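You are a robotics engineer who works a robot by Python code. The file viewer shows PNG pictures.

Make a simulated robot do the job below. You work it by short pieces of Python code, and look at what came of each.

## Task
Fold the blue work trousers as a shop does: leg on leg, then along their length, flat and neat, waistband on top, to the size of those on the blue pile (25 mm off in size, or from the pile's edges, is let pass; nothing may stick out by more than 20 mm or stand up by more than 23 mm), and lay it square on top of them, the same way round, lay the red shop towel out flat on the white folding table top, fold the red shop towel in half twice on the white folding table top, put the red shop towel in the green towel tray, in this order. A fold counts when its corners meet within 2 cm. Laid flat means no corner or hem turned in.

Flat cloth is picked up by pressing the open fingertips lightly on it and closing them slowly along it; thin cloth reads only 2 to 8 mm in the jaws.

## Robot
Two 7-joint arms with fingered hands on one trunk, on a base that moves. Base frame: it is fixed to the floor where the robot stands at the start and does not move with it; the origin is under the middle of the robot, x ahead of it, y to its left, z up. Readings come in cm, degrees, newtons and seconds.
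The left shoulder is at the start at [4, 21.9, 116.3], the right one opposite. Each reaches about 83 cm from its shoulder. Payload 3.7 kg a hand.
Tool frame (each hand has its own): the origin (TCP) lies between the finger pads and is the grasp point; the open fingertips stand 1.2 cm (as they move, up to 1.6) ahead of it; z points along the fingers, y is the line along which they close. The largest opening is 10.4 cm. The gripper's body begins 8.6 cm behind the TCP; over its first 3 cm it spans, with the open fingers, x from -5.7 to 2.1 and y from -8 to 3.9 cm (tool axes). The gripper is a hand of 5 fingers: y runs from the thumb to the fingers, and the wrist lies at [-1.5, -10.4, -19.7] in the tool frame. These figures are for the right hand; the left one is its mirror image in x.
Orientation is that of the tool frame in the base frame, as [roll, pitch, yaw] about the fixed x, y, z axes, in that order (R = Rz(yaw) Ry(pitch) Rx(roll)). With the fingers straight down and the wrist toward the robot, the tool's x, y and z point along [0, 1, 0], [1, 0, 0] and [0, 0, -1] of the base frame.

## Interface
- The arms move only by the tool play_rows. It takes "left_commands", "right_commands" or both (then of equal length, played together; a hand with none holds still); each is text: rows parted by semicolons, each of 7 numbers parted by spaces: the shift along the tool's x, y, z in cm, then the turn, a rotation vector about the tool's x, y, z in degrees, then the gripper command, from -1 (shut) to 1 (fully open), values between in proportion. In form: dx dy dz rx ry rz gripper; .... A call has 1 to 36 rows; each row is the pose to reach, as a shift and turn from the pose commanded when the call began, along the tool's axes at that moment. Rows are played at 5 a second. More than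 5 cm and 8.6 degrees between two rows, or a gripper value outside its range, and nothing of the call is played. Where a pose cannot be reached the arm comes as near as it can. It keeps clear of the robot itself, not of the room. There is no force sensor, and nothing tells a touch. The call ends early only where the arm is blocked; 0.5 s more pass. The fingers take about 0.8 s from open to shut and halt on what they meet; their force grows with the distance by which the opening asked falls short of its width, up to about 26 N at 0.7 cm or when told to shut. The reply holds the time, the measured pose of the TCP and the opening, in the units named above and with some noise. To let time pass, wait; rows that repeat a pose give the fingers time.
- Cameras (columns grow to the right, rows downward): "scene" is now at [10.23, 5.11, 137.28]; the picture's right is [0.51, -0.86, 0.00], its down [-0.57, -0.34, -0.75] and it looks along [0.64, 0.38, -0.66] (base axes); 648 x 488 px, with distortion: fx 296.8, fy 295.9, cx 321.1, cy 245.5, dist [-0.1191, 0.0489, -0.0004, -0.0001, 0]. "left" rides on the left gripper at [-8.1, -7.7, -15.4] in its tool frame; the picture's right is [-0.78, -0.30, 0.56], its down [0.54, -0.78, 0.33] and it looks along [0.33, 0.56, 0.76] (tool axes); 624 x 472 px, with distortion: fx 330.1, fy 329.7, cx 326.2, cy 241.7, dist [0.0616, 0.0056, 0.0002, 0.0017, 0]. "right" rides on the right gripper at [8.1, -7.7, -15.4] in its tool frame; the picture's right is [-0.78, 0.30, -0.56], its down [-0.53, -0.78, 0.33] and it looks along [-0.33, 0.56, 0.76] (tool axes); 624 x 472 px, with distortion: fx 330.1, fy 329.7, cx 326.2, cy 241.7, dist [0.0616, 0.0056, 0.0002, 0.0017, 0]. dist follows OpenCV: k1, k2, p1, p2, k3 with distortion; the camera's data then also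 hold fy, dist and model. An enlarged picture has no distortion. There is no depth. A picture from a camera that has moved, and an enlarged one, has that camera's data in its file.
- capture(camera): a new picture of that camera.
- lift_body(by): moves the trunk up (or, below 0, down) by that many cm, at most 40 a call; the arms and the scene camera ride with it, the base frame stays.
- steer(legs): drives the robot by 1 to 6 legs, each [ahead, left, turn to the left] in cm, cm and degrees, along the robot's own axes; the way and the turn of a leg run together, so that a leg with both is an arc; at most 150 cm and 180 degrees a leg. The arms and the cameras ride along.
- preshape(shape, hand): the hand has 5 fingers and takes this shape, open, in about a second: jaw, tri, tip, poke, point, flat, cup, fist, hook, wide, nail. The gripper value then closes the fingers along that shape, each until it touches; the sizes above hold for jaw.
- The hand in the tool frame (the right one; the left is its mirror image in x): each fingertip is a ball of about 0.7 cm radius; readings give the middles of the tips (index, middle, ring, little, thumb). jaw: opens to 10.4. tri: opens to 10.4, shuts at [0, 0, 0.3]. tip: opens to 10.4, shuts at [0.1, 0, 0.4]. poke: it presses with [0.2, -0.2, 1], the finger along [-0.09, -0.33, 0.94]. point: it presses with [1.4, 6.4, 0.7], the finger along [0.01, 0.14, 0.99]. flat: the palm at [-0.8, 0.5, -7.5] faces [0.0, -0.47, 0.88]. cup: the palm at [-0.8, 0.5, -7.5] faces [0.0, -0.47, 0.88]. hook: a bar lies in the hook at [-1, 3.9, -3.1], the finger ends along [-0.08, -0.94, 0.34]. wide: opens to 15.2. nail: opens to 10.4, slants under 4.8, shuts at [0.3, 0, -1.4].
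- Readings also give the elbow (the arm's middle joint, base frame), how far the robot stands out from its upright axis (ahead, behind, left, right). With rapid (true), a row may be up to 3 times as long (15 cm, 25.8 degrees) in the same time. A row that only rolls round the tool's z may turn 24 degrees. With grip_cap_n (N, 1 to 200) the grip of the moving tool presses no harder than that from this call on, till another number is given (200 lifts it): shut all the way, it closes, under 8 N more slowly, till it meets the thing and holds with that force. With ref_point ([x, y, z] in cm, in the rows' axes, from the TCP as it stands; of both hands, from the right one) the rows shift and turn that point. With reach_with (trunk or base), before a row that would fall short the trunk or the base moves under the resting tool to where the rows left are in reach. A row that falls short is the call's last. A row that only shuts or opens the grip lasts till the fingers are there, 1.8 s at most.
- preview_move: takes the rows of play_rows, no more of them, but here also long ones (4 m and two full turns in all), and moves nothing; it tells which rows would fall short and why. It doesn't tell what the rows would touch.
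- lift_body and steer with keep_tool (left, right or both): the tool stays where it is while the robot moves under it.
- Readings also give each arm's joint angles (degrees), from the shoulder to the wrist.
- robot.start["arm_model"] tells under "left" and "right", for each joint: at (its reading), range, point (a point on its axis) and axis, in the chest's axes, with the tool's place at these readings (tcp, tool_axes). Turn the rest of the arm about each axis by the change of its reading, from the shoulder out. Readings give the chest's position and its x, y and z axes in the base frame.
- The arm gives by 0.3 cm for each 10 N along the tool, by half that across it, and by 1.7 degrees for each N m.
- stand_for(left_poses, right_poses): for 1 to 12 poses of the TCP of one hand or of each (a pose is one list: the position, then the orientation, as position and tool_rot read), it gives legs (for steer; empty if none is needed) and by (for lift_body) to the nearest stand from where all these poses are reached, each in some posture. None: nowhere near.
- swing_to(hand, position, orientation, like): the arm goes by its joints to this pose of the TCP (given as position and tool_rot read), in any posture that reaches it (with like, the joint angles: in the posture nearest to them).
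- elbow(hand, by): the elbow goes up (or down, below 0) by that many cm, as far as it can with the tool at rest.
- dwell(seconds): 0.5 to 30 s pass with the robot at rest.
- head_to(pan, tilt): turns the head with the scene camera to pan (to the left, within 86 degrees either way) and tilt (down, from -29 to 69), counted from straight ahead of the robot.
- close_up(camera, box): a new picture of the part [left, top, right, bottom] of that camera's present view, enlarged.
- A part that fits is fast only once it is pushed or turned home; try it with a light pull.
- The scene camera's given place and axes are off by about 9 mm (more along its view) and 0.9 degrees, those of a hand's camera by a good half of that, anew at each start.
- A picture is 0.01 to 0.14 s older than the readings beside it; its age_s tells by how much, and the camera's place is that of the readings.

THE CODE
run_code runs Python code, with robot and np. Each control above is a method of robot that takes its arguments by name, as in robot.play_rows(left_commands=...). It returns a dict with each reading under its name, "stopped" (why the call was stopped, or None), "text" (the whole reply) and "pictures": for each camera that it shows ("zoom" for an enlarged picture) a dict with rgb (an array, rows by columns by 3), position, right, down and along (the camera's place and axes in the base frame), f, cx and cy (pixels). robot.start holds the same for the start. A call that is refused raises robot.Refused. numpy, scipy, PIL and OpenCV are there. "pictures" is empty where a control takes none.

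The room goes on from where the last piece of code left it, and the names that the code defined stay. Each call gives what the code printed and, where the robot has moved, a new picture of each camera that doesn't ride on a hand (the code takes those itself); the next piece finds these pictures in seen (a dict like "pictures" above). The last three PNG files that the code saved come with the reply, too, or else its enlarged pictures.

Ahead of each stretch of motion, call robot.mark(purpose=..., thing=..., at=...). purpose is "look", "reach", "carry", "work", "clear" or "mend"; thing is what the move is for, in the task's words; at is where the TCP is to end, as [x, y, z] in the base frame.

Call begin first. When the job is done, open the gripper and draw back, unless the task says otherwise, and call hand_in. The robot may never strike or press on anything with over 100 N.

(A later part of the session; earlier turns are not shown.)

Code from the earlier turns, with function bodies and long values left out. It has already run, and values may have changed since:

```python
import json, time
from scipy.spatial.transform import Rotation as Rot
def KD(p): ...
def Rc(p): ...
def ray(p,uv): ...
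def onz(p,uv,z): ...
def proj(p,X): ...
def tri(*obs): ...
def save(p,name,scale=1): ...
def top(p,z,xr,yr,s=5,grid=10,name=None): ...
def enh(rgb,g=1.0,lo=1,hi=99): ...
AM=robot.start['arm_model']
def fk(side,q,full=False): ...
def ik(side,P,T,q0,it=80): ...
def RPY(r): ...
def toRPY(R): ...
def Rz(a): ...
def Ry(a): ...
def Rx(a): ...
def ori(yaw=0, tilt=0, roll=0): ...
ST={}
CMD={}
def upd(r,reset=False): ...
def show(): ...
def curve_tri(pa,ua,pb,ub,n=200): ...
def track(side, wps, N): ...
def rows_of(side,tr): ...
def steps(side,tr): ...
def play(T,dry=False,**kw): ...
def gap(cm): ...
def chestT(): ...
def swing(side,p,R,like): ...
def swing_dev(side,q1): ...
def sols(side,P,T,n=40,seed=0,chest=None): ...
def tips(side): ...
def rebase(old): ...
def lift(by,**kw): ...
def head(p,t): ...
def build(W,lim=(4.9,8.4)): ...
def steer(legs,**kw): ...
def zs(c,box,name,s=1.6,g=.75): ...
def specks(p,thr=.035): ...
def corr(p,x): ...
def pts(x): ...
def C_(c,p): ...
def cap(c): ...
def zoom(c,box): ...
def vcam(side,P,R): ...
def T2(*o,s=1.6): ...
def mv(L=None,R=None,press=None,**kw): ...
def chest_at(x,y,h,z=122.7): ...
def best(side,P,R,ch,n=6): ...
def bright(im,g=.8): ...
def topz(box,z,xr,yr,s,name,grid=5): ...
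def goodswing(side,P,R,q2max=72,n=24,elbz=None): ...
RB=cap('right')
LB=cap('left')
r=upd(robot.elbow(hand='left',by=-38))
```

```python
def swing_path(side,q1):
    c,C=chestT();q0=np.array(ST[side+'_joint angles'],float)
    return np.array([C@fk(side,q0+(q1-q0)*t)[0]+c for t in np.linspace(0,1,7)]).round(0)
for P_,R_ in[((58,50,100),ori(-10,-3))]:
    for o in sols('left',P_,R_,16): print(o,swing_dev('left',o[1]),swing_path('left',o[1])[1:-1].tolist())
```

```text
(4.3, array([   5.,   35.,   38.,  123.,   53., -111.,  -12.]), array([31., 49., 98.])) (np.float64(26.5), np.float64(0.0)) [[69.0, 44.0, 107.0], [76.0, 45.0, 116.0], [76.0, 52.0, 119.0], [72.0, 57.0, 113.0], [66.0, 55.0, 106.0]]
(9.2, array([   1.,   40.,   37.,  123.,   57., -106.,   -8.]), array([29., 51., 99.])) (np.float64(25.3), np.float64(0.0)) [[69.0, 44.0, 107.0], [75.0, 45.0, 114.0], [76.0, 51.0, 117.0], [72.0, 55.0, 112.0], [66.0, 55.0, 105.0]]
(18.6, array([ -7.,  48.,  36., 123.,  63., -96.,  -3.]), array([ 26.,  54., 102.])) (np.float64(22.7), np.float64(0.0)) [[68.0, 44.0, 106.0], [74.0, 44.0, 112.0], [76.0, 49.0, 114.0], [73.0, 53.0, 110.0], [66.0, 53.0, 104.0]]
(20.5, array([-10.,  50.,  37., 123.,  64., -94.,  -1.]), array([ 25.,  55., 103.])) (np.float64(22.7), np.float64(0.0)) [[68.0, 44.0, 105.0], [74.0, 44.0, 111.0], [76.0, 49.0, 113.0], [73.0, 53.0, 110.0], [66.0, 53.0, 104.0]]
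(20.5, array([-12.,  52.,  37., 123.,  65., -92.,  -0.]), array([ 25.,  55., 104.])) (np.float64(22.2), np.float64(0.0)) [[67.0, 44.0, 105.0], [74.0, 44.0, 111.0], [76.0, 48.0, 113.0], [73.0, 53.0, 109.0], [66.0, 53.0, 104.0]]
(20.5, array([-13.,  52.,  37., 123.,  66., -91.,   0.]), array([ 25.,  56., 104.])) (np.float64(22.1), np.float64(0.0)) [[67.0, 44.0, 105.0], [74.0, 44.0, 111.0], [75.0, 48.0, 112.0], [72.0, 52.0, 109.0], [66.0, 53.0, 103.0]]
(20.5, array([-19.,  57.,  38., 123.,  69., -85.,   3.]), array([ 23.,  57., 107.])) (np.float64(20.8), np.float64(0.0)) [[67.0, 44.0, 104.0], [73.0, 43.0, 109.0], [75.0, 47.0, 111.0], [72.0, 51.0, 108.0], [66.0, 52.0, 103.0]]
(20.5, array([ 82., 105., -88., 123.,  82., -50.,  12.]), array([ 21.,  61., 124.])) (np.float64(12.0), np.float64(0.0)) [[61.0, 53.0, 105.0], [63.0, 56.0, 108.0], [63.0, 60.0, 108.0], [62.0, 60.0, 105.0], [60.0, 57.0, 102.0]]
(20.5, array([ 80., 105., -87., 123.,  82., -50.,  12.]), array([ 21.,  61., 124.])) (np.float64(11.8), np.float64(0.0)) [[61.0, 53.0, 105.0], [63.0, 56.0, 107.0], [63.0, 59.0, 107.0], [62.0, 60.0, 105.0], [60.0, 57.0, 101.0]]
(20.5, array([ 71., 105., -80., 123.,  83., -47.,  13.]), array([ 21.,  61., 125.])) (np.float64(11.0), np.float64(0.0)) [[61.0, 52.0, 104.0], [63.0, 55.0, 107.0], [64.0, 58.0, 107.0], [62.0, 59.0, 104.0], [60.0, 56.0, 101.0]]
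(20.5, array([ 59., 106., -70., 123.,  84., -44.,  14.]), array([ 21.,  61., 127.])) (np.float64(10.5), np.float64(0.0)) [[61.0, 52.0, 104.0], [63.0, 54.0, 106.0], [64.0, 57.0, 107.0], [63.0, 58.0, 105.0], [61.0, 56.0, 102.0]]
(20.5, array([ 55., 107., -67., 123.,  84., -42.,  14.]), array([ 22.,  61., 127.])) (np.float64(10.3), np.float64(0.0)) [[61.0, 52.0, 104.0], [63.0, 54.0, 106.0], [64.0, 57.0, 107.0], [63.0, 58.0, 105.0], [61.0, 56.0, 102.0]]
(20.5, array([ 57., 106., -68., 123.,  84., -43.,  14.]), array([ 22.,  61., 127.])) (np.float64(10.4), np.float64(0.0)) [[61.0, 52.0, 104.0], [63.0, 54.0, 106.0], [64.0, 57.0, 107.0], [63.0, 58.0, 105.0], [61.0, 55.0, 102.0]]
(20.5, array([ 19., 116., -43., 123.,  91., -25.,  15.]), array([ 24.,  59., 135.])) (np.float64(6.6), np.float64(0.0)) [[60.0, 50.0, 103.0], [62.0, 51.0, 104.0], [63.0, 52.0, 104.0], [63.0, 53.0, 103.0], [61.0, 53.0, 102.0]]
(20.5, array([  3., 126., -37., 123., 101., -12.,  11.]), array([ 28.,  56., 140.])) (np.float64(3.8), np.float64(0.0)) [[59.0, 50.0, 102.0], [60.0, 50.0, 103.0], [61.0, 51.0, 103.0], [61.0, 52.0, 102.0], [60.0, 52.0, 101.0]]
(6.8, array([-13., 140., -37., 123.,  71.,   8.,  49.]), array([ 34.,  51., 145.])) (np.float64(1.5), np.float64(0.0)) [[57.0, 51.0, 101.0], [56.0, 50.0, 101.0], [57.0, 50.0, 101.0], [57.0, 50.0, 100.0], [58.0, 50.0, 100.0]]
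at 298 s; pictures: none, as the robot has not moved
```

```python
for P_,R_ in[((64,49,101),ori(-10,0)),((67,48,102),ori(-15,5))]:
    for o in sols('left',P_,R_,22):
        if o[1][1]<88: print(o,swing_dev('left',o[1]),swing_path('left',o[1])[1:-1].tolist())
```

```text
(5.2, array([  17.,   31.,   30.,  117.,   45., -110.,  -14.]), array([37., 47., 98.])) (np.float64(24.3), np.float64(0.0)) [[70.0, 45.0, 108.0], [76.0, 47.0, 117.0], [77.0, 53.0, 120.0], [74.0, 58.0, 115.0], [69.0, 56.0, 107.0]]
(10.2, array([  14.,   37.,   28.,  117.,   50., -105.,   -9.]), array([35., 49., 99.])) (np.float64(22.2), np.float64(0.0)) [[69.0, 45.0, 107.0], [76.0, 47.0, 116.0], [77.0, 53.0, 119.0], [74.0, 57.0, 114.0], [70.0, 55.0, 107.0]]
(13.4, array([  12.,   40.,   26.,  117.,   52., -102.,   -7.]), array([ 33.,  51., 100.])) (np.float64(21.2), np.float64(0.0)) [[69.0, 45.0, 107.0], [76.0, 46.0, 115.0], [77.0, 52.0, 118.0], [75.0, 56.0, 113.0], [70.0, 55.0, 106.0]]
(24.8, array([  4.,  52.,  23., 117.,  61., -90.,   1.]), array([ 30.,  55., 104.])) (np.float64(17.9), np.float64(0.0)) [[68.0, 46.0, 106.0], [74.0, 46.0, 112.0], [76.0, 51.0, 114.0], [75.0, 54.0, 111.0], [70.0, 53.0, 105.0]]
(24.5, array([  4.,  52.,  23., 117.,  60., -91.,   1.]), array([ 30.,  55., 104.])) (np.float64(18.3), np.float64(0.0)) [[68.0, 46.0, 106.0], [74.0, 46.0, 112.0], [76.0, 51.0, 114.0], [74.0, 55.0, 111.0], [70.0, 54.0, 105.0]]
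(25.5, array([  4.,  53.,  23., 117.,  61., -89.,   1.]), array([ 30.,  55., 104.])) (np.float64(17.4), np.float64(0.0)) [[68.0, 46.0, 106.0], [74.0, 46.0, 112.0], [76.0, 51.0, 114.0], [75.0, 54.0, 111.0], [70.0, 53.0, 106.0]]
(27.4, array([ -4.,  63.,  21., 117.,  67., -79.,   6.]), array([ 28.,  58., 109.])) (np.float64(15.5), np.float64(0.0)) [[67.0, 46.0, 105.0], [73.0, 46.0, 109.0], [76.0, 49.0, 111.0], [74.0, 52.0, 109.0], [70.0, 52.0, 104.0]]
(27.4, array([ -7.,  66.,  22., 117.,  68., -76.,   8.]), array([ 27.,  59., 110.])) (np.float64(14.9), np.float64(0.0)) [[66.0, 46.0, 105.0], [73.0, 46.0, 109.0], [75.0, 49.0, 111.0], [74.0, 52.0, 109.0], [70.0, 52.0, 104.0]]
(27.4, array([-11.,  70.,  23., 117.,  71., -71.,  10.]), array([ 27.,  60., 112.])) (np.float64(13.6), np.float64(0.0)) [[66.0, 46.0, 104.0], [72.0, 45.0, 108.0], [75.0, 48.0, 110.0], [74.0, 51.0, 108.0], [70.0, 51.0, 104.0]]
(27.4, array([-10.,  69.,  22., 117.,  70., -73.,   9.]), array([ 27.,  60., 112.])) (np.float64(14.4), np.float64(0.0)) [[66.0, 46.0, 104.0], [72.0, 46.0, 108.0], [75.0, 49.0, 110.0], [74.0, 52.0, 108.0], [70.0, 52.0, 104.0]]
(27.4, array([-24.,  77.,  29., 117.,  74., -63.,  12.]), array([ 26.,  61., 116.])) (np.float64(12.7), np.float64(0.0)) [[65.0, 46.0, 103.0], [71.0, 44.0, 107.0], [74.0, 46.0, 108.0], [73.0, 49.0, 106.0], [70.0, 50.0, 103.0]]
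(10.4, array([  20.,   32.,   28.,  113.,   48., -105.,  -18.]), array([38., 47., 98.])) (np.float64(22.2), np.float64(0.0)) [[70.0, 46.0, 108.0], [77.0, 47.0, 117.0], [78.0, 54.0, 120.0], [75.0, 58.0, 116.0], [71.0, 56.0, 108.0]]
(6.3, array([  23.,   27.,   30.,  113.,   43., -109.,  -22.]), array([39., 45., 98.])) (np.float64(23.9), np.float64(0.0)) [[70.0, 45.0, 108.0], [77.0, 48.0, 119.0], [78.0, 55.0, 122.0], [75.0, 59.0, 117.0], [71.0, 56.0, 108.0]]
(17.5, array([ 16.,  39.,  24., 113.,  54., -97., -12.]), array([ 35.,  50., 100.])) (np.float64(19.3), np.float64(0.0)) [[69.0, 46.0, 107.0], [76.0, 47.0, 115.0], [78.0, 53.0, 118.0], [76.0, 57.0, 114.0], [72.0, 55.0, 107.0]]
(23.8, array([ 12.,  46.,  21., 113.,  59., -91.,  -7.]), array([ 33.,  53., 102.])) (np.float64(17.6), np.float64(0.0)) [[68.0, 46.0, 106.0], [75.0, 47.0, 113.0], [77.0, 52.0, 116.0], [76.0, 56.0, 112.0], [72.0, 54.0, 106.0]]
(30.8, array([  8.,  53.,  19., 113.,  63., -84.,  -4.]), array([ 32.,  55., 104.])) (np.float64(15.7), np.float64(0.0)) [[68.0, 47.0, 106.0], [74.0, 47.0, 112.0], [77.0, 51.0, 114.0], [76.0, 55.0, 111.0], [72.0, 53.0, 106.0]]
(29.2, array([  9.,  51.,  19., 113.,  62., -86.,  -4.]), array([ 32.,  55., 104.])) (np.float64(16.3), np.float64(0.0)) [[68.0, 46.0, 106.0], [75.0, 47.0, 112.0], [77.0, 52.0, 114.0], [76.0, 55.0, 111.0], [72.0, 53.0, 106.0]]
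(30.9, array([  1.,  65.,  15., 113.,  70., -72.,   2.]), array([ 29.,  59., 110.])) (np.float64(12.9), np.float64(0.0)) [[66.0, 47.0, 105.0], [73.0, 47.0, 109.0], [76.0, 50.0, 111.0], [75.0, 53.0, 109.0], [72.0, 52.0, 105.0]]
(31.0, array([ -3.,  70.,  15., 113.,  73., -66.,   4.]), array([ 29.,  60., 112.])) (np.float64(11.6), np.float64(0.0)) [[66.0, 47.0, 104.0], [72.0, 47.0, 108.0], [75.0, 50.0, 110.0], [75.0, 52.0, 108.0], [71.0, 52.0, 104.0]]
(31.0, array([ -5.,  72.,  15., 113.,  74., -64.,   5.]), array([ 28.,  60., 113.])) (np.float64(11.3), np.float64(0.0)) [[66.0, 47.0, 104.0], [72.0, 47.0, 108.0], [75.0, 49.0, 109.0], [74.0, 52.0, 108.0], [71.0, 51.0, 104.0]]
(31.0, array([ -7.,  75.,  15., 113.,  75., -61.,   5.]), array([ 28.,  60., 115.])) (np.float64(10.5), np.float64(0.0)) [[65.0, 47.0, 104.0], [72.0, 47.0, 107.0], [75.0, 49.0, 109.0], [74.0, 51.0, 107.0], [71.0, 51.0, 104.0]]
(31.0, array([-18.,  82.,  20., 113.,  79., -53.,   8.]), array([ 28.,  61., 118.])) (np.float64(8.9), np.float64(0.0)) [[65.0, 47.0, 103.0], [71.0, 46.0, 106.0], [74.0, 47.0, 107.0], [74.0, 50.0, 106.0], [71.0, 50.0, 103.0]]
at 298 s; pictures: none, as the robot has not moved
```

```python
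r=swing('left',(66,48,100),ori(-15,5),[5,62,12,113,68,-75,2]);show();print(ST['left_fingertips'])
robot.mark(purpose='reach',thing='blue work trousers, near waistband corner',at=[54,-31.5,81.3])
r=swing('right',(55.5,-31.5,90),ori(0,0,-15),[-25,48,15,135,26,-74,20]);show()
RB=cap('right');save(RB,'r.png',1.5)
Zr=zs('right',[200,260,400,460],'z2.png')
```

```text
Traceback (most recent call last):
  File "code82", line 2, in <module>
    r=swing('left',(66,48,100),ori(-15,5),[5,62,12,113,68,-75,2]);show();print(ST['left_fingertips'])
  File "code13", line 3, in swing
    r=robot.swing_to(hand=side,position=[float(v) for v in p],orientation=[float(v) for v in toRPY(R)],like=[float(v) for v in like]);upd(r)
Refused: it found no way there; nothing moved
at 299 s; pictures: scene
```

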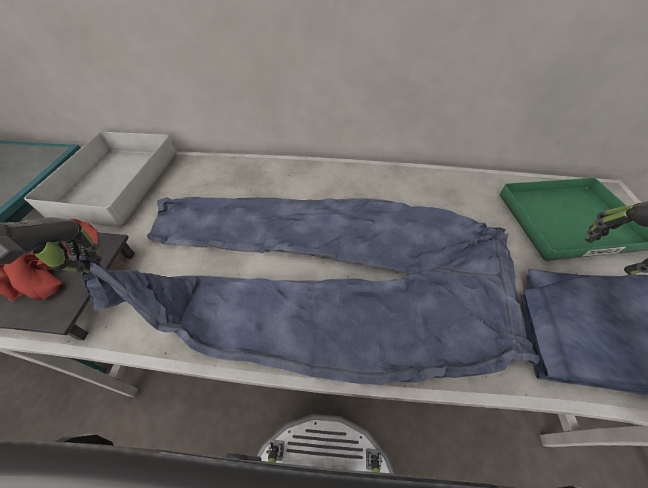

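```python
o=[a for a in sols('left',(66,48,100),ori(-15,5),30)]
def near_sol(side,P,R,q0):
    c,C=chestT();q,e=ik(side,C.T@(np.array(P,float)-c),C.T@R,q0);return q,e
q,e=near_sol('left',(66,48,100),ori(-15,5),[0,105,-20,113,90,-25,10]);print(q,e,swing_dev('left',q))
r=swing('left',(66,48,100),ori(-15,5),q);show();print(ST['left_fingertips'])
```

```text
[  0.04 105.81 -19.92 114.5   87.37 -24.21  13.51] 0.002485906580686394 (np.float64(4.6), np.float64(0.0))
Traceback (most recent call last):
  File "code83", line 6, in <module>
    r=swing('left',(66,48,100),ori(-15,5),q);show();print(ST['left_fingertips'])
  File "code13", line 3, in swing
    r=robot.swing_to(hand=side,position=[float(v) for v in p],orientation=[float(v) for v in toRPY(R)],like=[float(v) for v in like]);upd(r)
Refused: it found no way there; nothing moved
at 299 s; pictures: scene
```

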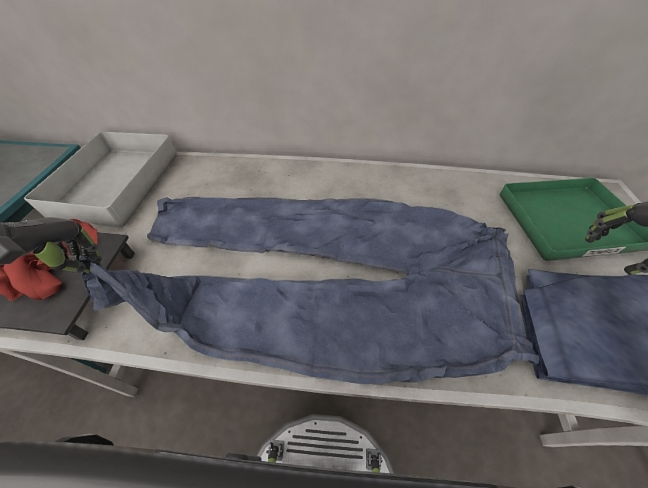

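```python
def simik(side,q0,poses,ch,w=None,k=0,qref=None,sub=4,lam=.3,lim=0):
    c,C=ch;q=np.array(q0,float);rg=np.array(AM[side]['range']);w=np.ones(7) if w is None else np.array(w,float);out=[]
    p0,t0=fk(side,q);prev=(p0,t0)
    for P,T in poses:
        P=C.T@(P-c);T=C.T@T
        for j in range(1,sub+1):
            Pj=prev[0]+(P-prev[0])*j/sub;Tj=Rot.from_rotvec(Rot.from_matrix(T@prev[1].T).as_rotvec()*j/sub).as_matrix()@prev[1]
            for it in range(2):
                p,t,pts,axs=fk(side,q,True);e=np.r_[Pj-p,20*Rot.from_matrix(Tj@t.T).as_rotvec()]
                J=np.vstack([np.cross(axs,p-pts).T,20*axs.T]);Jw=J*w;Pi=w[:,None]*(Jw.T@np.linalg.inv(Jw@Jw.T+lam*np.eye(6)))
                dq=np.degrees(Pi@e)
                if k and it==0:
                    n=np.linalg.svd(J)[2][-1];u=(q-rg.mean(1))/(rg[:,1]-rg[:,0])*2
                    g=(np.array(qref)-q) if qref is not None else -100*u**lim*np.sign(u)**(lim+1)
                    dq=dq+k/sub*n*(n@g)
                q=np.clip(q+dq,rg[:,0],rg[:,1])
        prev=(P,T);out.append(q.copy())
    return np.array(out)
def mkposes(side,p0,R0,wps):
    sv=CMD[side];CMD[side]=(np.array(p0,float),R0);T=build({side:wps})[side];CMD[side]=sv;return [(a,b) for a,b,g in T]
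LOG=[('left',[6,51,-45,130.4,12.6,-65.1,45.5],(56.6,24.8,82),ori(-18,0),[(5,(57,30,88),ori(-15,-3),-1),(16,(57,52,101),ori(-8,-3),-1)],chest_at(22.1,8.1,-1.1,122.4),[-13.8,145.2,-41.7,122.8,70.7,14.7,52]),
('left',[5.1,84,32,113.6,85.3,-92,20.3],(38.5,44,112),ori(),[(4,(48,40,105),ori(0,8),None),(13,(70,25,101),ori(0,15),0)],chest_at(-.3,0,.3,116.3),[-64.4,146.6,46.6,75.4,71.3,-30.8,62.3]),
('left',[70.1,62.5,-41.1,102,90.2,-69.7,-4.5],(75.7,6.7,118),ori(-40,15),[(10,(83,-6,98),ori(10,8),0),(15,(85.7,-7.8,87.8),ori(28,3),0)],chest_at(23,-18.8,-.8,122.7),[57.2,15.2,-65.3,71.5,15.5,-83.6,78.6]),
('left',[53.2,13.6,-64.6,62.5,15.8,-74.9,77.4],(85.4,-7,81.3),ori(28,0),[(5,(82,-9,91),ori(24,0),-1),(10,(70,-13,98),ori(15,0),-1),(17,(57,-17,91),ori(5,-8),-1)],chest_at(23,-18.8,-.8,122.7),[60.8,22,-87.1,127.1,34.4,-106.9,101.6]),
('right',[31,39,-30,63,30.8,-23,19],(86.5,-33.2,82.3),ori(-5,22),[(5,(87.2,-37.5,82.3),ori(0,18),-1),(13,(85,-37.5,91),ori(0,12),0),(23,(66,-42,102),ori(25,3),0)],chest_at(22.1,8.1,-1.1,123),[38,91.5,-42,90,113.2,-51.7,-35.4]),
('left',[54.8,38,-74.8,23.8,23.2,5.8,59.6],(91.5,58.5,82.3),ori(10,28),[(8,(88.5,57.3,91.3),ori(5,20),0),(18,(68,50,102),ori(-30,5),0)],chest_at(22.1,8.1,-1.1,123),[132.9,90.9,-136.5,102.1,-75.1,46.6,155.4])]
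for side,q0,p0,R0_,w,ch,q1 in LOG:
    ps=mkposes(side,p0,R0_,w);print('true',np.array(q1).round());print(' mn ',simik(side,q0,ps,ch)[-1].round())
    for k,l in[(.05,1),(.1,3)]: print('  k ',simik(side,q0,ps,ch,k=k,lim=l)[-1].round())
```

```text
true [-14. 145. -42. 123.  71.  15.  52.]
 mn  [-15. 146. -43. 123.  74.  17.  49.]
  k  [ 17. 122. -46. 123. 102. -20.   6.]
  k  [ 17. 122. -46. 123. 103. -20.   6.]
true [-64. 147.  47.  75.  71. -31.  62.]
 mn  [-64. 147.  43.  74.  74. -28.  62.]
  k  [-64. 147.  43.  74.  74. -27.  62.]
  k  [-64. 147.  44.  74.  74. -28.  62.]
true [ 57.  15. -65.  72.  16. -84.  79.]
 mn  [ 58.  16. -66.  71.  17. -83.  79.]
  k  [ 53.  13. -57.  71.  10. -85.  73.]
  k  [ 58.  16. -67.  71.  18. -83.  79.]
true [  61.   22.  -87.  127.   34. -107.  102.]
 mn  [  45.   20.  -73.  127.   23. -114.   87.]
  k  [  42.   19.  -70.  127.   20. -115.   83.]
  k  [  50.   21.  -77.  127.   27. -112.   92.]
true [ 38.  92. -42.  90. 113. -52. -35.]
 mn  [ 35.  91. -39.  91. 111. -51. -34.]
  k  [ 19.  91. -24.  91. 112. -50. -34.]
  k  [ 30.  91. -34.  91. 111. -51. -34.]
true [ 133.   91. -136.  102.  -75.   47.  155.]
 mn  [ 135.   90. -140.  101.  -74.   46.  154.]
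  k  [ 122.   90. -127.  101.  -74.   46.  154.]
  k  [ 116.   90. -121.  101.  -74.   46.  154.]
at 299 s; pictures: none, as the robot has not moved
```

```python
def simelbow(side,q0,by,ch):
    c,C=ch;q=np.array(q0,float);rg=np.array(AM[side]['range']);P,T,pts,_=fk(side,q,True);z0=pts[3][2];n0=None;tr=[]
    for i in range(1500):
        p,t,pts,axs=fk(side,q,True)
        if (pts[3][2]-z0-by)*np.sign(by)>=0: break
        J=np.vstack([np.cross(axs,p-pts).T,20*axs.T]);n=np.linalg.svd(J)[2][-1]
        dz=np.cross(axs[:3],pts[3]-pts[:3])[:,2]@n[:3]
        n=n*np.sign(dz*by) if n0 is None else n*np.sign(n@n0);n0=n
        e=np.r_[P-p,20*Rot.from_matrix(T@t.T).as_rotvec()]
        q2=q+n*1.0+np.degrees(J.T@np.linalg.solve(J@J.T+.01*np.eye(6),e))
        if (q2<rg[:,0]+2).any() or (q2>rg[:,1]-2).any(): break
        q=q2
    return q.round(),(C@pts[3]+c).round()
ch=chestT();q0=np.array(ST['left_joint angles'],float)
q1=q0.copy();q1[5]=-10
P1_,T1_=fk('left',q1);P1_=ch[1]@P1_+ch[0];T1_=ch[1]@T1_;print(P1_,toRPY(T1_))
p0=np.array(ST['left_position']);R0_=RPY(ST['left_tool_rot'])
for d in[(0,0,0),(4,-3,0),(8,-3,0),(12,-3,0),(0,-10,0),(4,-10,0)]:
    ps=mkposes('left',p0,R0_,[(5,P1_,T1_,-1),(9,P1_+d,T1_,-1)]);q=simik('left',q0,ps,ch)[-1]
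    print(d,(P1_+d).round(),q.round(),simelbow('left',q,-32,ch))
```

```text
[ 63.26  52.23 105.16] [164.23  -2.67  84.4 ]
(0, 0, 0) [ 63.  52. 105.] [  4. 130. -41. 123. -55. -10. 169.] (array([ 149.,  118., -132.,  123.,   68.,  -61.,    6.]), array([ 21.,  58., 110.]))
(4, -3, 0) [ 67.  49. 105.] [-12. 136. -28. 121. -45. -16. 169.] (array([ 154.,  107., -145.,  121.,   62.,  -54.,   19.]), array([ 25.,  60., 114.]))
(8, -3, 0) [ 71.  49. 105.] [-20. 136. -20. 114. -43. -13. 171.] (array([ 144.,   92., -145.,  114.,   64.,  -41.,   28.]), array([ 28.,  61., 122.]))
(12, -3, 0) [ 75.  49. 105.] [-27. 136. -12. 106. -42. -10. 172.] (array([-27., 136., -12., 106., -42., -10., 172.]), array([ 39.,  52., 142.]))
(0, -10, 0) [ 63.  42. 105.] [-15. 147. -27. 137. -32. -30. 165.] (array([-15., 147., -27., 137., -32., -30., 165.]), array([ 35.,  48., 147.]))
(4, -10, 0) [ 67.  42. 105.] [-20. 147. -21. 130. -30. -27. 166.] (array([-20., 147., -21., 130., -30., -27., 166.]), array([ 38.,  47., 146.]))
at 299 s; pictures: none, as the robot has not moved
```

```python
def fkfast(side):
    m=AM[side];A=np.array(m['axis']);A/=np.linalg.norm(A,axis=1)[:,None];Pt=np.array(m['point']);at=np.array(m['at'])
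    K=np.array([[[0,-a[2],a[1]],[a[2],0,-a[0]],[-a[1],a[0],0]] for a in A]);K2=K@K;tcp=np.array(m['tcp']);TA=np.array(m['tool_axes']).T;I=np.eye(3)
    def f(q):
        th=np.radians(np.asarray(q)-at);Rs=I+np.sin(th)[:,None,None]*K+(1-np.cos(th))[:,None,None]*K2
        off=Pt-np.einsum('ijk,ik->ij',Rs,Pt);R=I;t=np.zeros(3);pts=np.empty((7,3));axs=np.empty((7,3))
        for i in range(7):
            pts[i]=R@Pt[i]+t;axs[i]=R@A[i];t=t+R@off[i];R=R@Rs[i]
        return R@tcp+t,R@TA,pts,axs
    return f
FKF={s:fkfast(s) for s in('left','right')}
def fk(side,q,full=False):
    o=FKF[side](q);return o if full else o[:2]
def endok(side,q,P,T,ch):
    p,t=fk(side,q);return round(float(np.linalg.norm(ch[1]@p+ch[0]-P)),1)
goal=((91,58,85),ori(8,26))
t0=time.time()
for dl in(4,8,12,16):
    qa,el=simelbow('left',q1,-dl,ch);qa,_=near_sol('left',P1_,T1_,qa)
    print('drop',dl,qa.round(),el)
    for B in[None,((63,44,98),ori(-10,10)),((62,36,92),ori(-15,5)),((70,50,95),ori(0,15))]:
        w=([(8,B[0],B[1],-1)] if B else [])+[(16,(74,56,103),ori(0,18),-1),(26,goal[0],goal[1],-1)]
        Q=simik('left',qa,mkposes('left',P1_,T1_,w),ch,sub=2);print('   ',B and B[0],Q[7].round(),Q[-1].round(),endok('left',Q[-1],*goal,ch))
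print(time.time()-t0)
```

```text
drop 4 [ 16. 122. -44. 123.  28.  -6.  80.] [ 24.  57. 138.]
    None [  7. 119. -36. 116.  30.  -6.  80.] [-34. 147.  73. 144. 164. 115. -31.] 89.8
    (63, 44, 98) [  0. 109. -29. 128.  30. -21.  74.] [-66. 133.  29.  55. -48. -21. 172.] 32.0
    (62, 36, 92) [  1.  76. -21. 131.  40. -51.  42.] [-66. 130.  21.  69. -33. -26. 168.] 20.1
    (70, 50, 95) [ -5.  88. -16. 112.  37. -29.  55.] [ 65.  47. -98.  39. -85.  -3. 172.] 0.9
drop 8 [ 30. 116. -50. 123.  64. -14.  39.] [ 22.  59. 134.]
    None [ 25. 110. -44. 116.  67. -16.  36.] [ 47.  41. -41.  38.  75. -13. -19.] 0.0
    (63, 44, 98) [ 36. 100. -57. 128.  48. -30.  49.] [ 51.  44. -59.  38.  84.  -8. -13.] 0.0
    (62, 36, 92) [ 38.  83. -63. 131.  36. -44.  53.] [ 55.  46. -71.  38.  90.  -4.  -9.] 0.0
    (70, 50, 95) [ 39.  89. -60. 112.  36. -28.  57.] [ 56.  46. -74.  38.  90.  -4.  -7.] 0.0
drop 12 [ 46. 112. -60. 123.  70. -22.  28.] [ 21.  60. 130.]
    None [ 45. 105. -58. 116.  71. -24.  27.] [ 57.  46. -76.  38.  90.  -3.  -6.] 0.0
    (63, 44, 98) [ 49.  98. -68. 128.  49. -32.  46.] [ 63.  46. -94.  38.  79.   2.  19.] 0.0
    (62, 36, 92) [ 49.  84. -74. 131.  35. -43.  55.] [ 63.  46. -93.  38.  69.   2.  27.] 0.0
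    (70, 50, 95) [ 50.  90. -72. 112.  36. -28.  58.] [ 63.  46. -93.  38.  68.   2.  28.] 0.0
drop 16 [ 67. 109. -75. 123.  72. -30.  22.] [ 20.  61. 126.]
    None [ 67. 103. -75. 116.  71. -30.  23.] [ 62.  46. -91.  38.  55.   1.  40.] 0.0
    (63, 44, 98) [ 66.  98. -84. 128.  51. -34.  42.] [ 62.  46. -91.  38.  52.   1.  43.] 0.0
    (62, 36, 92) [ 65.  84. -91. 131.  34. -42.  57.] [ 62.  46. -90.  38.  47.   1.  47.] 0.0
    (70, 50, 95) [ 67.  90. -89. 112.  36. -28.  58.] [ 62.  46. -90.  38.  47.   1.  47.] 0.0
2.30190110206604
at 299 s; pictures: none, as the robot has not moved
```

```python
robot.mark(purpose='mend',thing='left arm posture, holding the blue work trousers',at=[63,52,105])
r=mv([(5,P1_,T1_,-1)]);show()
r=upd(robot.elbow(hand='left',by=-12));show();print(ST['left_fingertips'])
def predict(side,wps,every=False):
    Q=simik(side,ST[side+'_joint angles'],mkposes(side,ST[side+'_position'],RPY(ST[side+'_tool_rot']),wps),chestT(),sub=2)
    return Q.round() if every else Q[-1].round()
# right: pinch and flip from candidate postures
ch=chestT()
for like in([-25,48,15,135,26,-74,20],[-10,20,25,135,20,-90,-10],[30,85,-60,135,22,-55,62]):
    qa,_=near_sol('right',(55.5,-31.5,90),ori(0,0,-15),like)
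    w=[(6,(54,-31.5,81.3),ori(0,0,-15),-1),(12,(60,-33,92),ori(0,8,-8),-1),(18,(72,-35,98),ori(0,15),-1),(28,(88,-37,84),ori(0,20),-1)]
    Q=simik('right',qa,mkposes('right',(55.5,-31.5,90),ori(0,0,-15),w),ch,sub=2);print(qa.round(),Q[5].round(),Q[11].round(),Q[-1].round(),endok('right',Q[-1],w[-1][1],None,ch))
```

```text
left [63.27, 52.22, 105.43] [164.0, -3.0, 84.8] gap 0.06 q [7.1, 129.1, -41.7, 124.2, -39.1, -8.3, 152.0] elb [26.27, 55.44, 141.56] cmd [ 63.26  52.23 105.16]
right [65.85, -42.22, 102.05] [177.3, -0.2, 115.2] gap 5.86 q [32.8, 91.8, -36.4, 90.0, 113.4, -52.1, -35.2] elb [26.83, -45.4, 123.22] cmd [ 65.84 -42.19 102.08]
t 300.1 base [22.38, 7.82, -1.1] chest [22.42, 8.09, 122.38] stopped None
left [63.28, 52.25, 105.38] [164.1, -2.7, 84.6] gap 0.06 q [42.5, 112.9, -57.9, 124.1, 66.7, -20.4, 33.0] elb [20.62, 59.92, 131.41] cmd [ 63.26  52.23 105.16]
right [65.85, -42.19, 102.07] [177.3, -0.2, 115.1] gap 5.86 q [32.7, 91.7, -36.5, 90.0, 113.5, -51.8, -35.3] elb [27.0, -45.45, 123.32] cmd [ 65.84 -42.19 102.08]
t 302.9 base [22.38, 7.82, -1.1] chest [22.38, 8.14, 122.41] stopped None
[[-0.97, 1.24, 0.47], [1.05, 0.47, 0.29], [2.69, 0.19, 0.1], [4.19, 0.47, -1.16], [-0.28, 0.35, -0.08]]
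[-26.  49.  15. 135.  26. -76.  19.] [-31.  41.   8. 126.  14. -61.  18.] [-24.  51.  20. 129.  35. -64.  18.] [ 37.  35. -17.  51.  55. -31. -21.] 0.0
[-13.  20.  24. 135.  19. -89. -12.] [-22.  13.  22. 126.  15. -69. -16.] [ -8.  22.  29. 129.  30. -82. -11.] [ 36.  22.  12.  51.  40. -41. -37.] 0.0
[ 27.  93. -62. 135.  21. -56.  66.] [ 20.  84. -69. 126.   3. -53.  76.] [ 28.  96. -60. 129.  20. -40.  71.] [ 49.  47. -58.  51.  71. -16.  -3.] 0.0
at 303 s; pictures: scene
```

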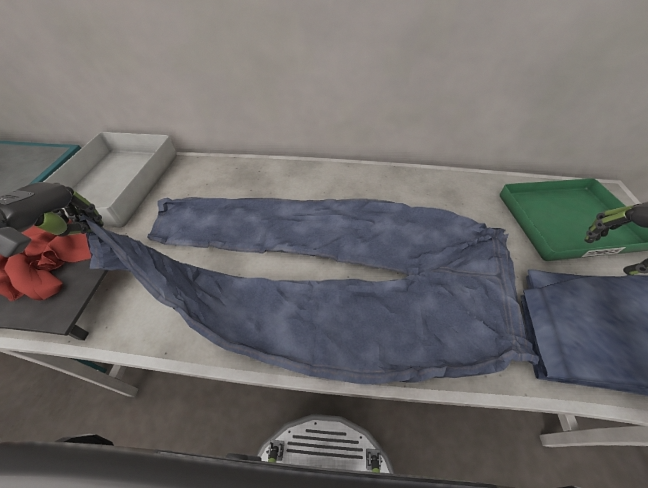

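```python
robot.mark(purpose='reach',thing='blue work trousers, near waistband corner',at=[54,-31.5,81.3])
w=[(9,(54.5,-32,89),ori(0,0,-15),gap(5.5))];print(predict('right',w))
r=mv(R=w);show()
RB=cap('right');save(RB,'r.png',1.3)
Zr=zs('right',[150,240,400,460],'z2.png');Zs3=zs('scene',[465,315,555,390],'z1.png')
```

```text
[ 24.  95. -63. 135.  17. -54.  69.]
left [63.12, 52.22, 105.34] [164.0, -2.7, 84.6] gap 0.06 q [42.3, 112.9, -57.9, 124.1, 66.5, -20.3, 33.2] elb [20.76, 60.07, 131.25] cmd [ 63.28  52.25 105.38]
right [54.57, -31.96, 88.92] [179.7, 14.7, 89.8] gap 5.49 q [30.7, 94.8, -69.5, 134.9, 16.2, -52.7, 69.6] elb [25.76, -45.45, 123.46] cmd [ 54.5 -32.   89. ]
t 305.8 base [22.38, 7.82, -1.1] chest [22.38, 8.13, 122.57] stopped None
at 306 s; pictures: scene, r.png, z2.png, z1.png
```

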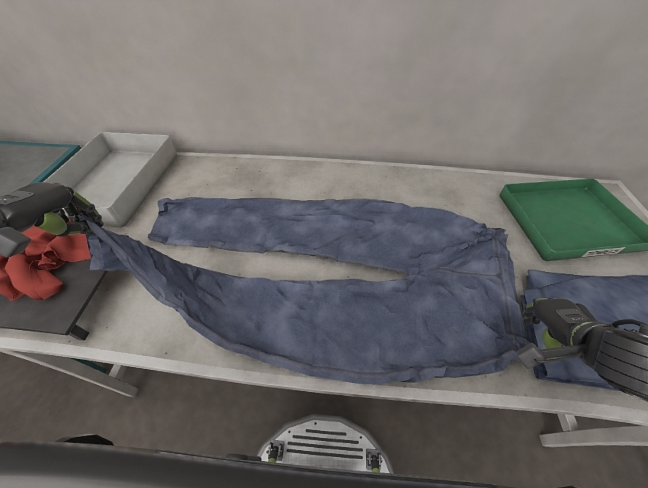

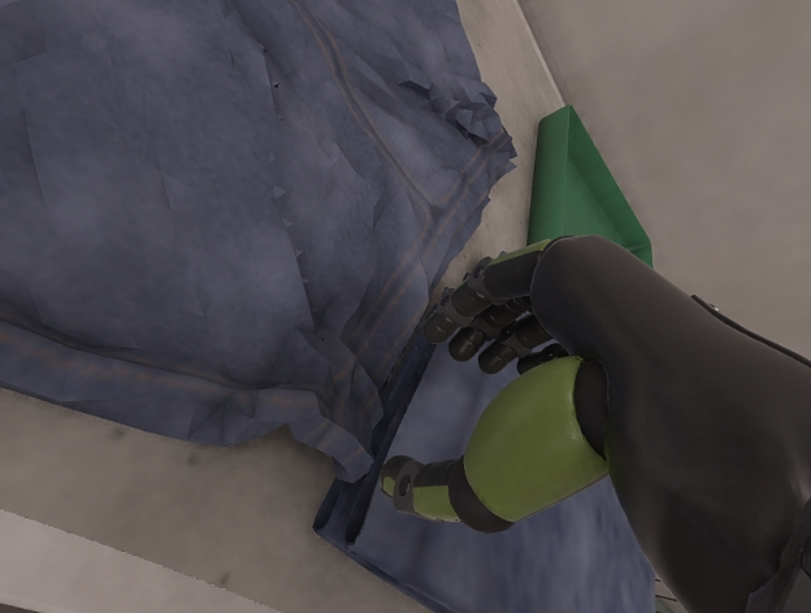

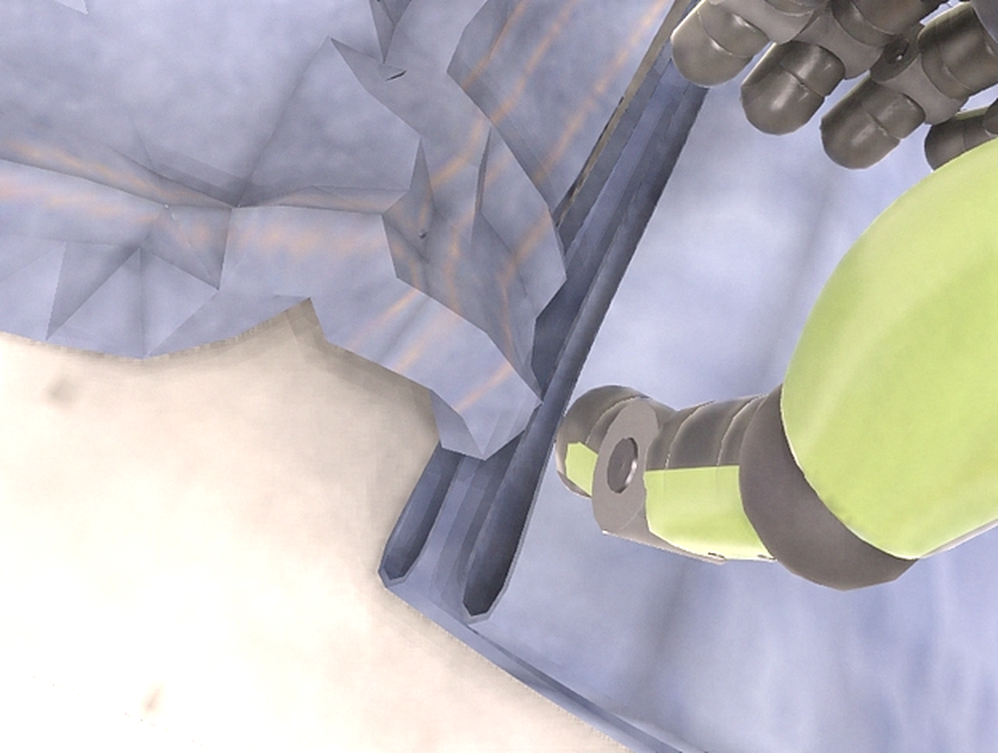

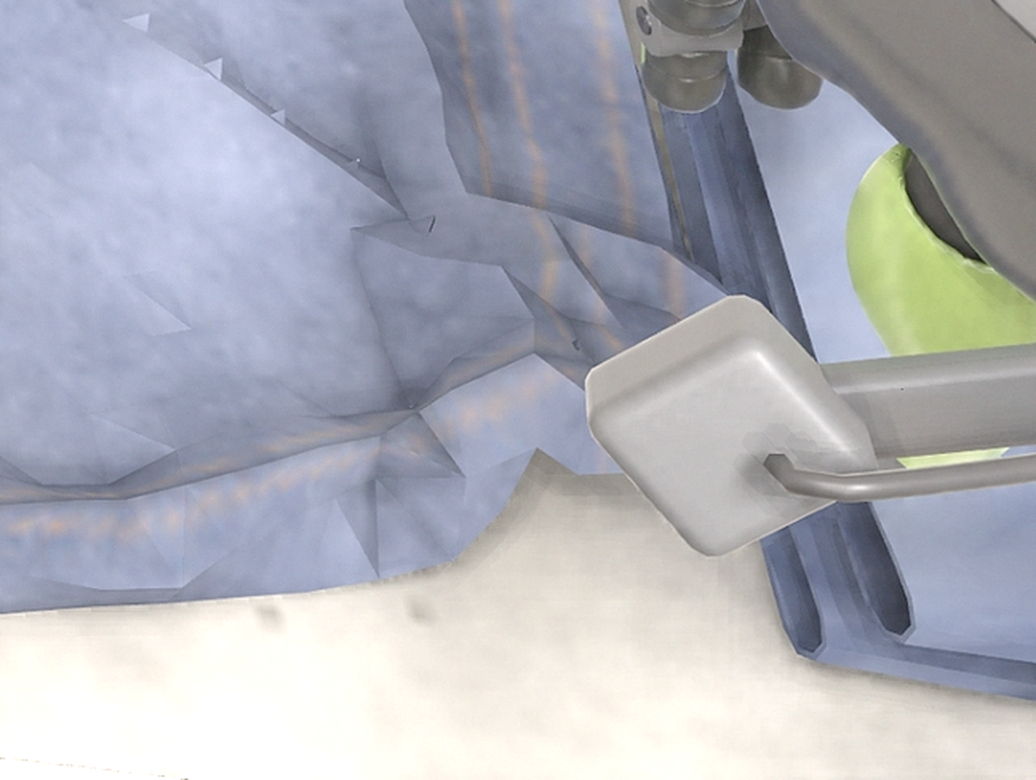

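```python
print('ridge',T2((Zs3,537,354),(Zr,383,213)),'notch',T2((Zs3,538,449),(Zr,311,298)),'edge',T2((Zs3,818,432),(Zr,541,402)),'tip',T2((Zs3,811,508),(Zr,485,458)),'band',T2((Zs3,594,393),(Zr,396,276)))
```

```text
ridge (array([ 53.9, -30. ,  83.2]), [0.13, 0.13]) notch (array([ 53. , -31.3,  79.8]), [0.07, 0.07]) edge (array([ 52.3, -34.4,  84.2]), [0.07, 0.07]) tip (array([ 51.5, -35.4,  81.9]), [0.09, 0.09]) band (array([ 53.4, -31.3,  82.5]), [0.07, 0.07])
at 306 s; pictures: none, as the robot has not moved
```

```python
r=mv(R=[(6,(53.6,-31.7,81.6),ori(0,0,-15),gap(5))],press=['right']);show();print(tips('right'))
save(cap('right'),'r0.png',1.2)
r=mv(R=[(7,(53.4,-31.7,81.7),None,-1),(9,None,None,-1)],press=['right']);print(ST['right_finger_gap'],ST['right_fingertips'])
robot.mark(purpose='work',thing='blue work trousers, fold leg on leg',at=[62,-35,96])
wl=[(10,(62,57,101),ori(-3,14),-1)];wr=[(4,(54.5,-32,87),ori(0,3,-10),-1),(10,(60,-35.5,95),ori(0,8,-5),-1)]
print(predict('left',wl),predict('right',wr))
r=mv(wl,wr);show();print(ST['left_fingertips'],ST['right_fingertips'])
save(cap('right'),'r.png',1.2);Zs=zs('scene',[60,150,580,420],'z1.png')
```

```text
left [62.91, 52.47, 105.36] [163.8, -2.7, 84.5] gap 0.06 q [42.4, 112.9, -57.9, 124.2, 66.3, -20.4, 33.4] elb [20.76, 60.07, 131.25] cmd [ 63.12  52.22 105.34]
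right [53.88, -31.59, 82.68] [177.9, 17.0, 89.5] gap 4.91 q [24.4, 86.2, -74.7, 128.2, -1.0, -54.6, 78.6] elb [27.65, -45.21, 118.95] cmd [ 53.6 -31.7  81.6]
t 307.5 base [22.38, 7.82, -1.1] chest [22.14, 8.36, 122.59] stopped None
[[ 57.13 -31.14  82.25]
 [ 57.1  -32.72  82.76]
 [ 57.15 -34.3   83.64]
 [ 57.73 -35.72  85.44]
 [ 50.69 -31.64  82.31]]
0.63 [[0.27, 1.25, 0.33], [-1.21, 0.91, 0.28], [-2.73, 0.49, -0.08], [-4.02, 0.75, -1.21], [0.06, -0.03, -0.07]]
[ 32. 114. -61. 115.  85.  -8.  15.] [ 30. 103. -59. 126.  32. -30.  64.]
left [62.03, 56.84, 101.06] [165.8, 0.4, 86.8] gap 0.06 q [32.8, 114.3, -60.9, 115.7, 85.6, -8.0, 15.1] elb [21.89, 59.73, 132.39] cmd [ 62.  57. 101.]
right [60.07, -35.18, 95.03] [171.9, 5.1, 89.3] gap 0.02 q [29.1, 103.8, -58.0, 126.3, 32.0, -29.9, 64.4] elb [23.41, -44.77, 128.23] cmd [ 60.  -35.5  95. ]
t 313.6 base [22.38, 7.82, -1.1] chest [22.44, 8.29, 122.28] stopped None
[[-1.01, 1.18, 0.51], [1.05, 0.47, 0.29], [2.69, 0.19, 0.1], [4.19, 0.47, -1.16], [-0.28, 0.35, -0.08]] [[0.18, 1.42, 0.51], [-1.07, 0.16, 0.09], [-2.79, 0.12, 0.0], [-4.32, 0.4, -1.21], [0.43, 0.24, -0.11]]
at 314 s; pictures: scene, r0.png, r.png, z1.png
```

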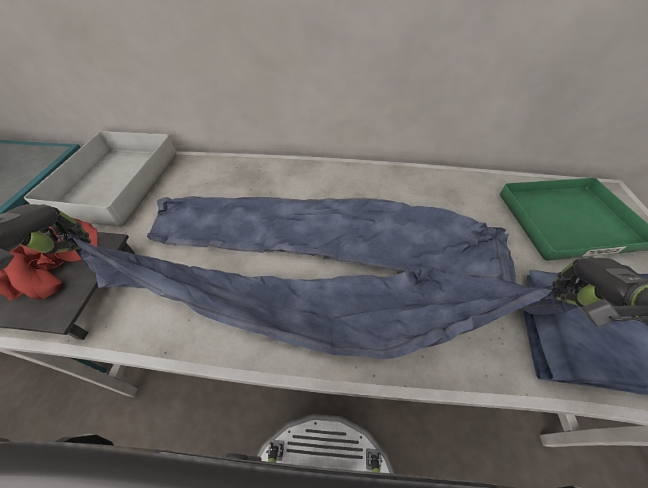

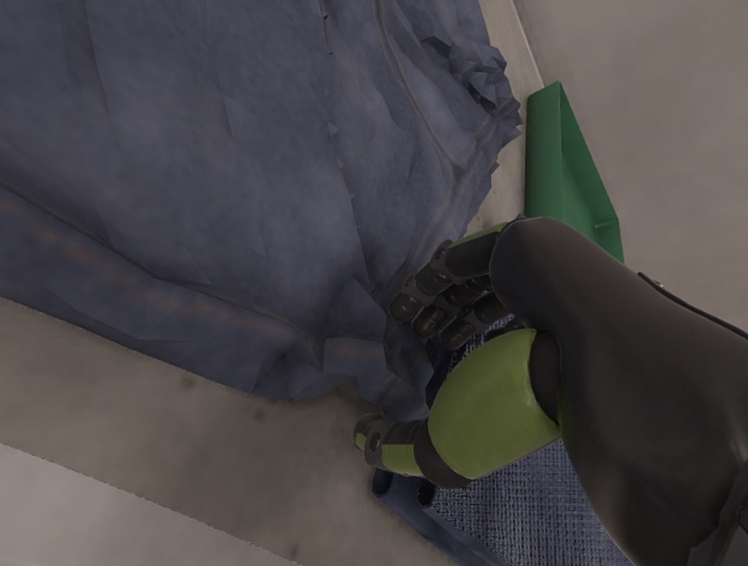

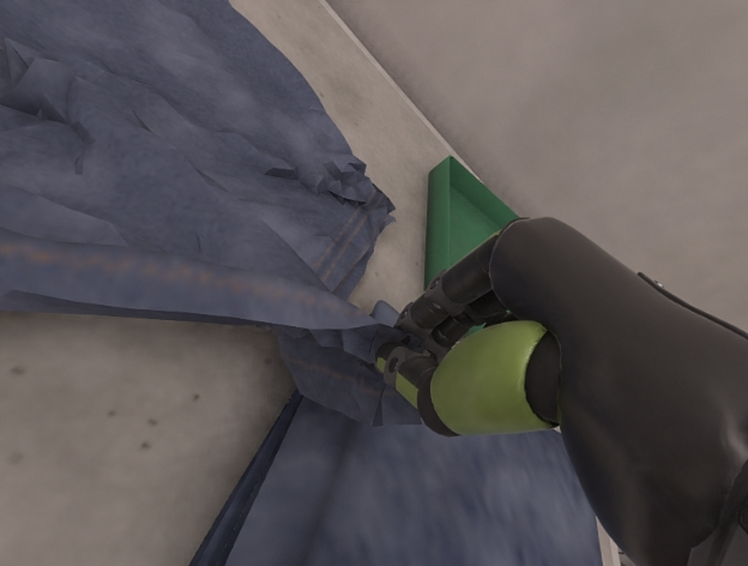

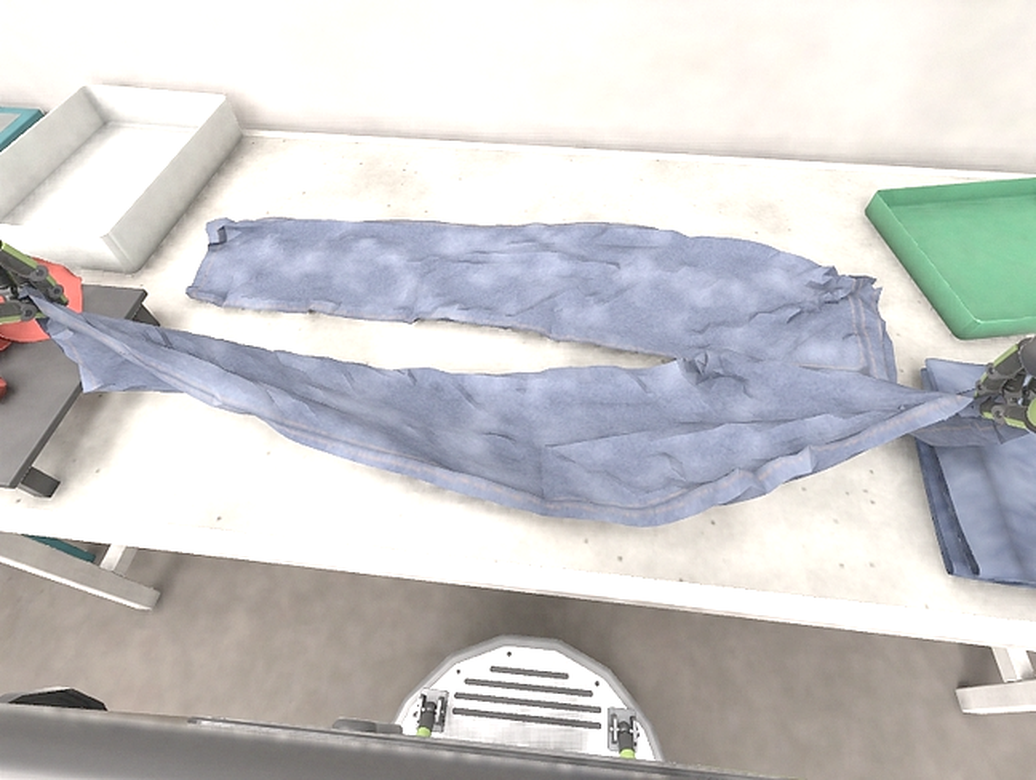

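```python
robot.mark(purpose='work',thing='blue work trousers, fold leg on leg',at=[73,-38,98])
wl=[(8,(73,58.8,104),ori(0,18),-1)];wr=[(8,(72,-37.5,98.5),ori(0,12),-1)]
print(predict('left',wl),predict('right',wr))
r=mv(wl,wr);show();print(ST['left_fingertips'],ST['right_fingertips'])
save(cap('right'),'r.png',1.2);save(cap('left'),'l.png',1.2);Zs=zs('scene',[60,130,580,400],'z1.png')
```

```text
[ 34.  94. -43.  98.  80. -27.  14.] [ 33.  84. -41. 103.  62. -38.  28.]
left [73.04, 58.89, 103.75] [162.4, -0.1, 90.1] gap 0.06 q [33.6, 93.9, -41.8, 98.5, 79.7, -27.5, 14.9] elb [28.02, 61.83, 123.64] cmd [ 73.   58.8 104. ]
right [72.11, -37.81, 98.46] [168.3, 0.0, 90.0] gap 0.0 q [31.0, 83.9, -38.7, 102.7, 63.9, -37.7, 25.9] elb [29.38, -45.07, 119.23] cmd [ 72.  -37.5  98.5]
t 316.3 base [22.38, 7.82, -1.1] chest [22.51, 8.27, 122.3] stopped None
[[-1.01, 1.18, 0.51], [1.05, 0.47, 0.29], [2.69, 0.19, 0.1], [4.19, 0.47, -1.16], [-0.28, 0.35, -0.08]] [[0.7, 1.38, 0.57], [-1.04, 0.03, 0.1], [-2.79, 0.12, 0.0], [-4.32, 0.4, -1.21], [0.77, 0.1, -0.14]]
at 317 s; pictures: scene, r.png, l.png, z1.png
```

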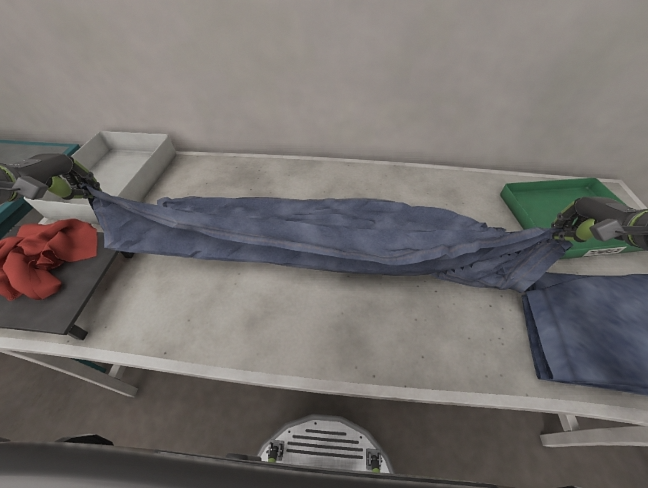

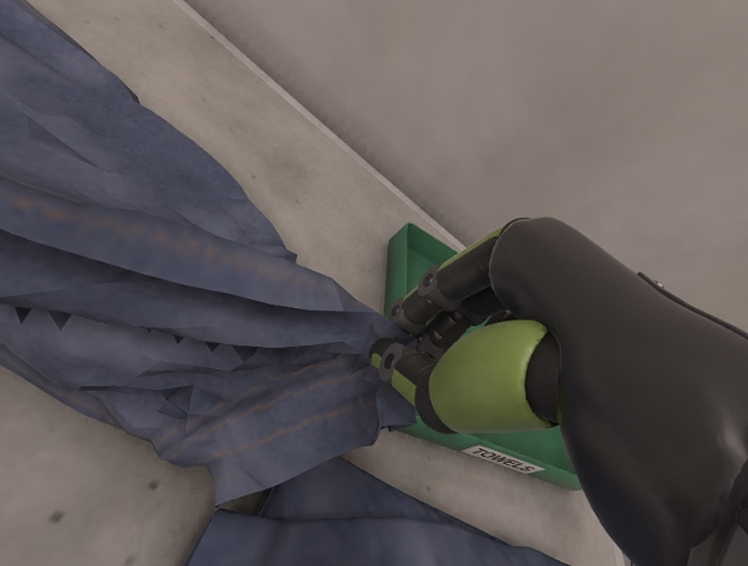

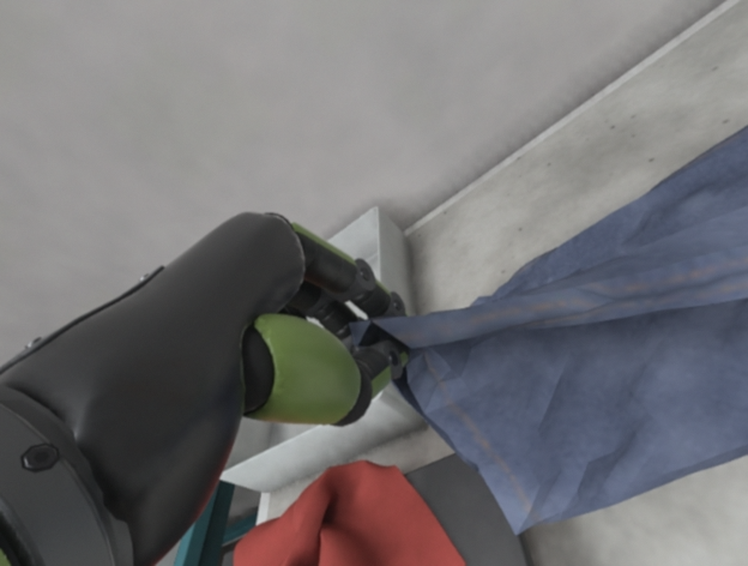

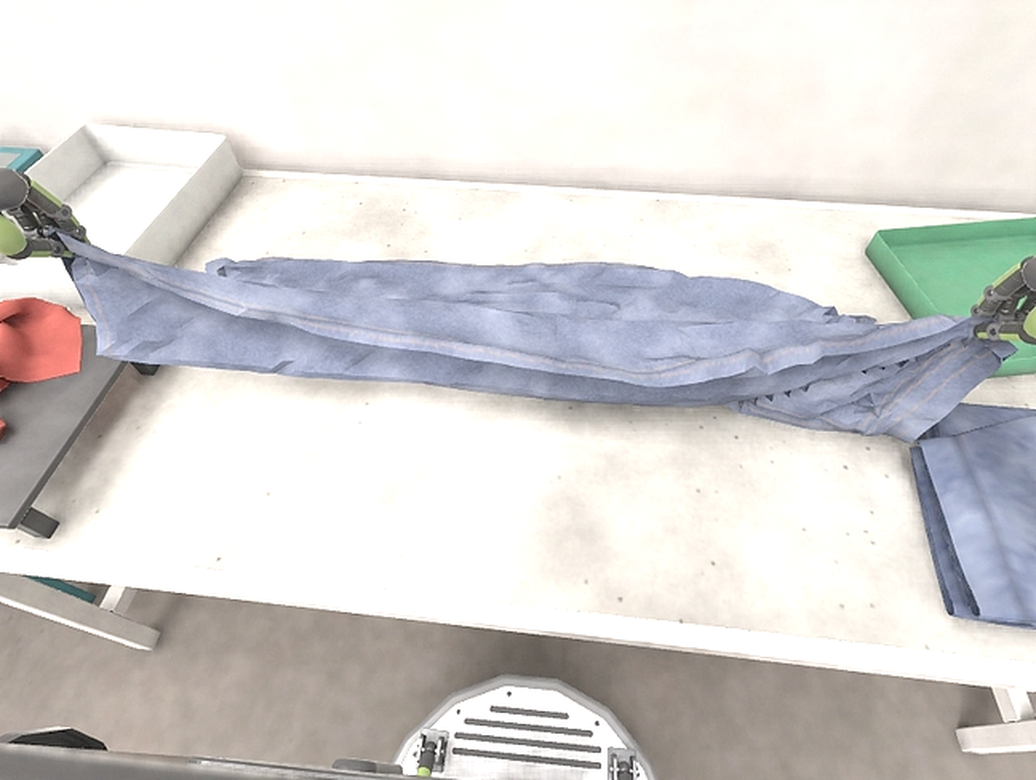

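```python
wl=[(5,(84,59.3,99),ori(3,22),-1),(12,(95,59.5,83.5),ori(8,28),-1)];wr=[(5,(80,-36.5,95),ori(0,16),-1),(12,(89.5,-35.7,83.3),ori(-3,20),-1)]
for d in[(3,4,0),(4,5,0),(0,0,-10),(5,5,0)]:
    c,C=chestT();ch=(c+d,C);o=[]
    for s,w in(('left',wl),('right',wr)):
        p=np.array(ST[s+'_position']);R=RPY(ST[s+'_tool_rot'])
        q=simik(s,ST[s+'_joint angles'],[(p-np.array(d)*t,R) for t in np.linspace(.2,1,5)],(c,C),sub=2)[-1]
        Q=simik(s,q,mkposes(s,p,R,w),ch,sub=2);o+=[Q[-1].round(),endok(s,Q[-1],w[-1][1],None,ch)]
    print(d,o)
```

```text
(3, 4, 0) [array([ 51.,  41., -61.,  37.,  56.,  -3.,  16.]), 0.0, array([ 42.,  47., -46.,  52.,  66., -19.,  -4.]), 0.0]
(4, 5, 0) [array([ 44.,  42., -49.,  45.,  35.,  -8.,  29.]), 0.0, array([ 41.,  49., -46.,  54.,  69., -18.,  -6.]), 0.0]
(0, 0, -10) [array([ 57.,  39., -34.,  32.,  71., -21., -24.]), 0.0, array([ 48.,  47., -40.,  64.,  49., -36.,  11.]), 0.0]
(5, 5, 0) [array([ 42.,  44., -47.,  49.,  28., -10.,  36.]), 0.0, array([ 39.,  51., -46.,  57.,  65., -18.,  -1.]), 0.0]
at 317 s; pictures: none, as the robot has not moved
```

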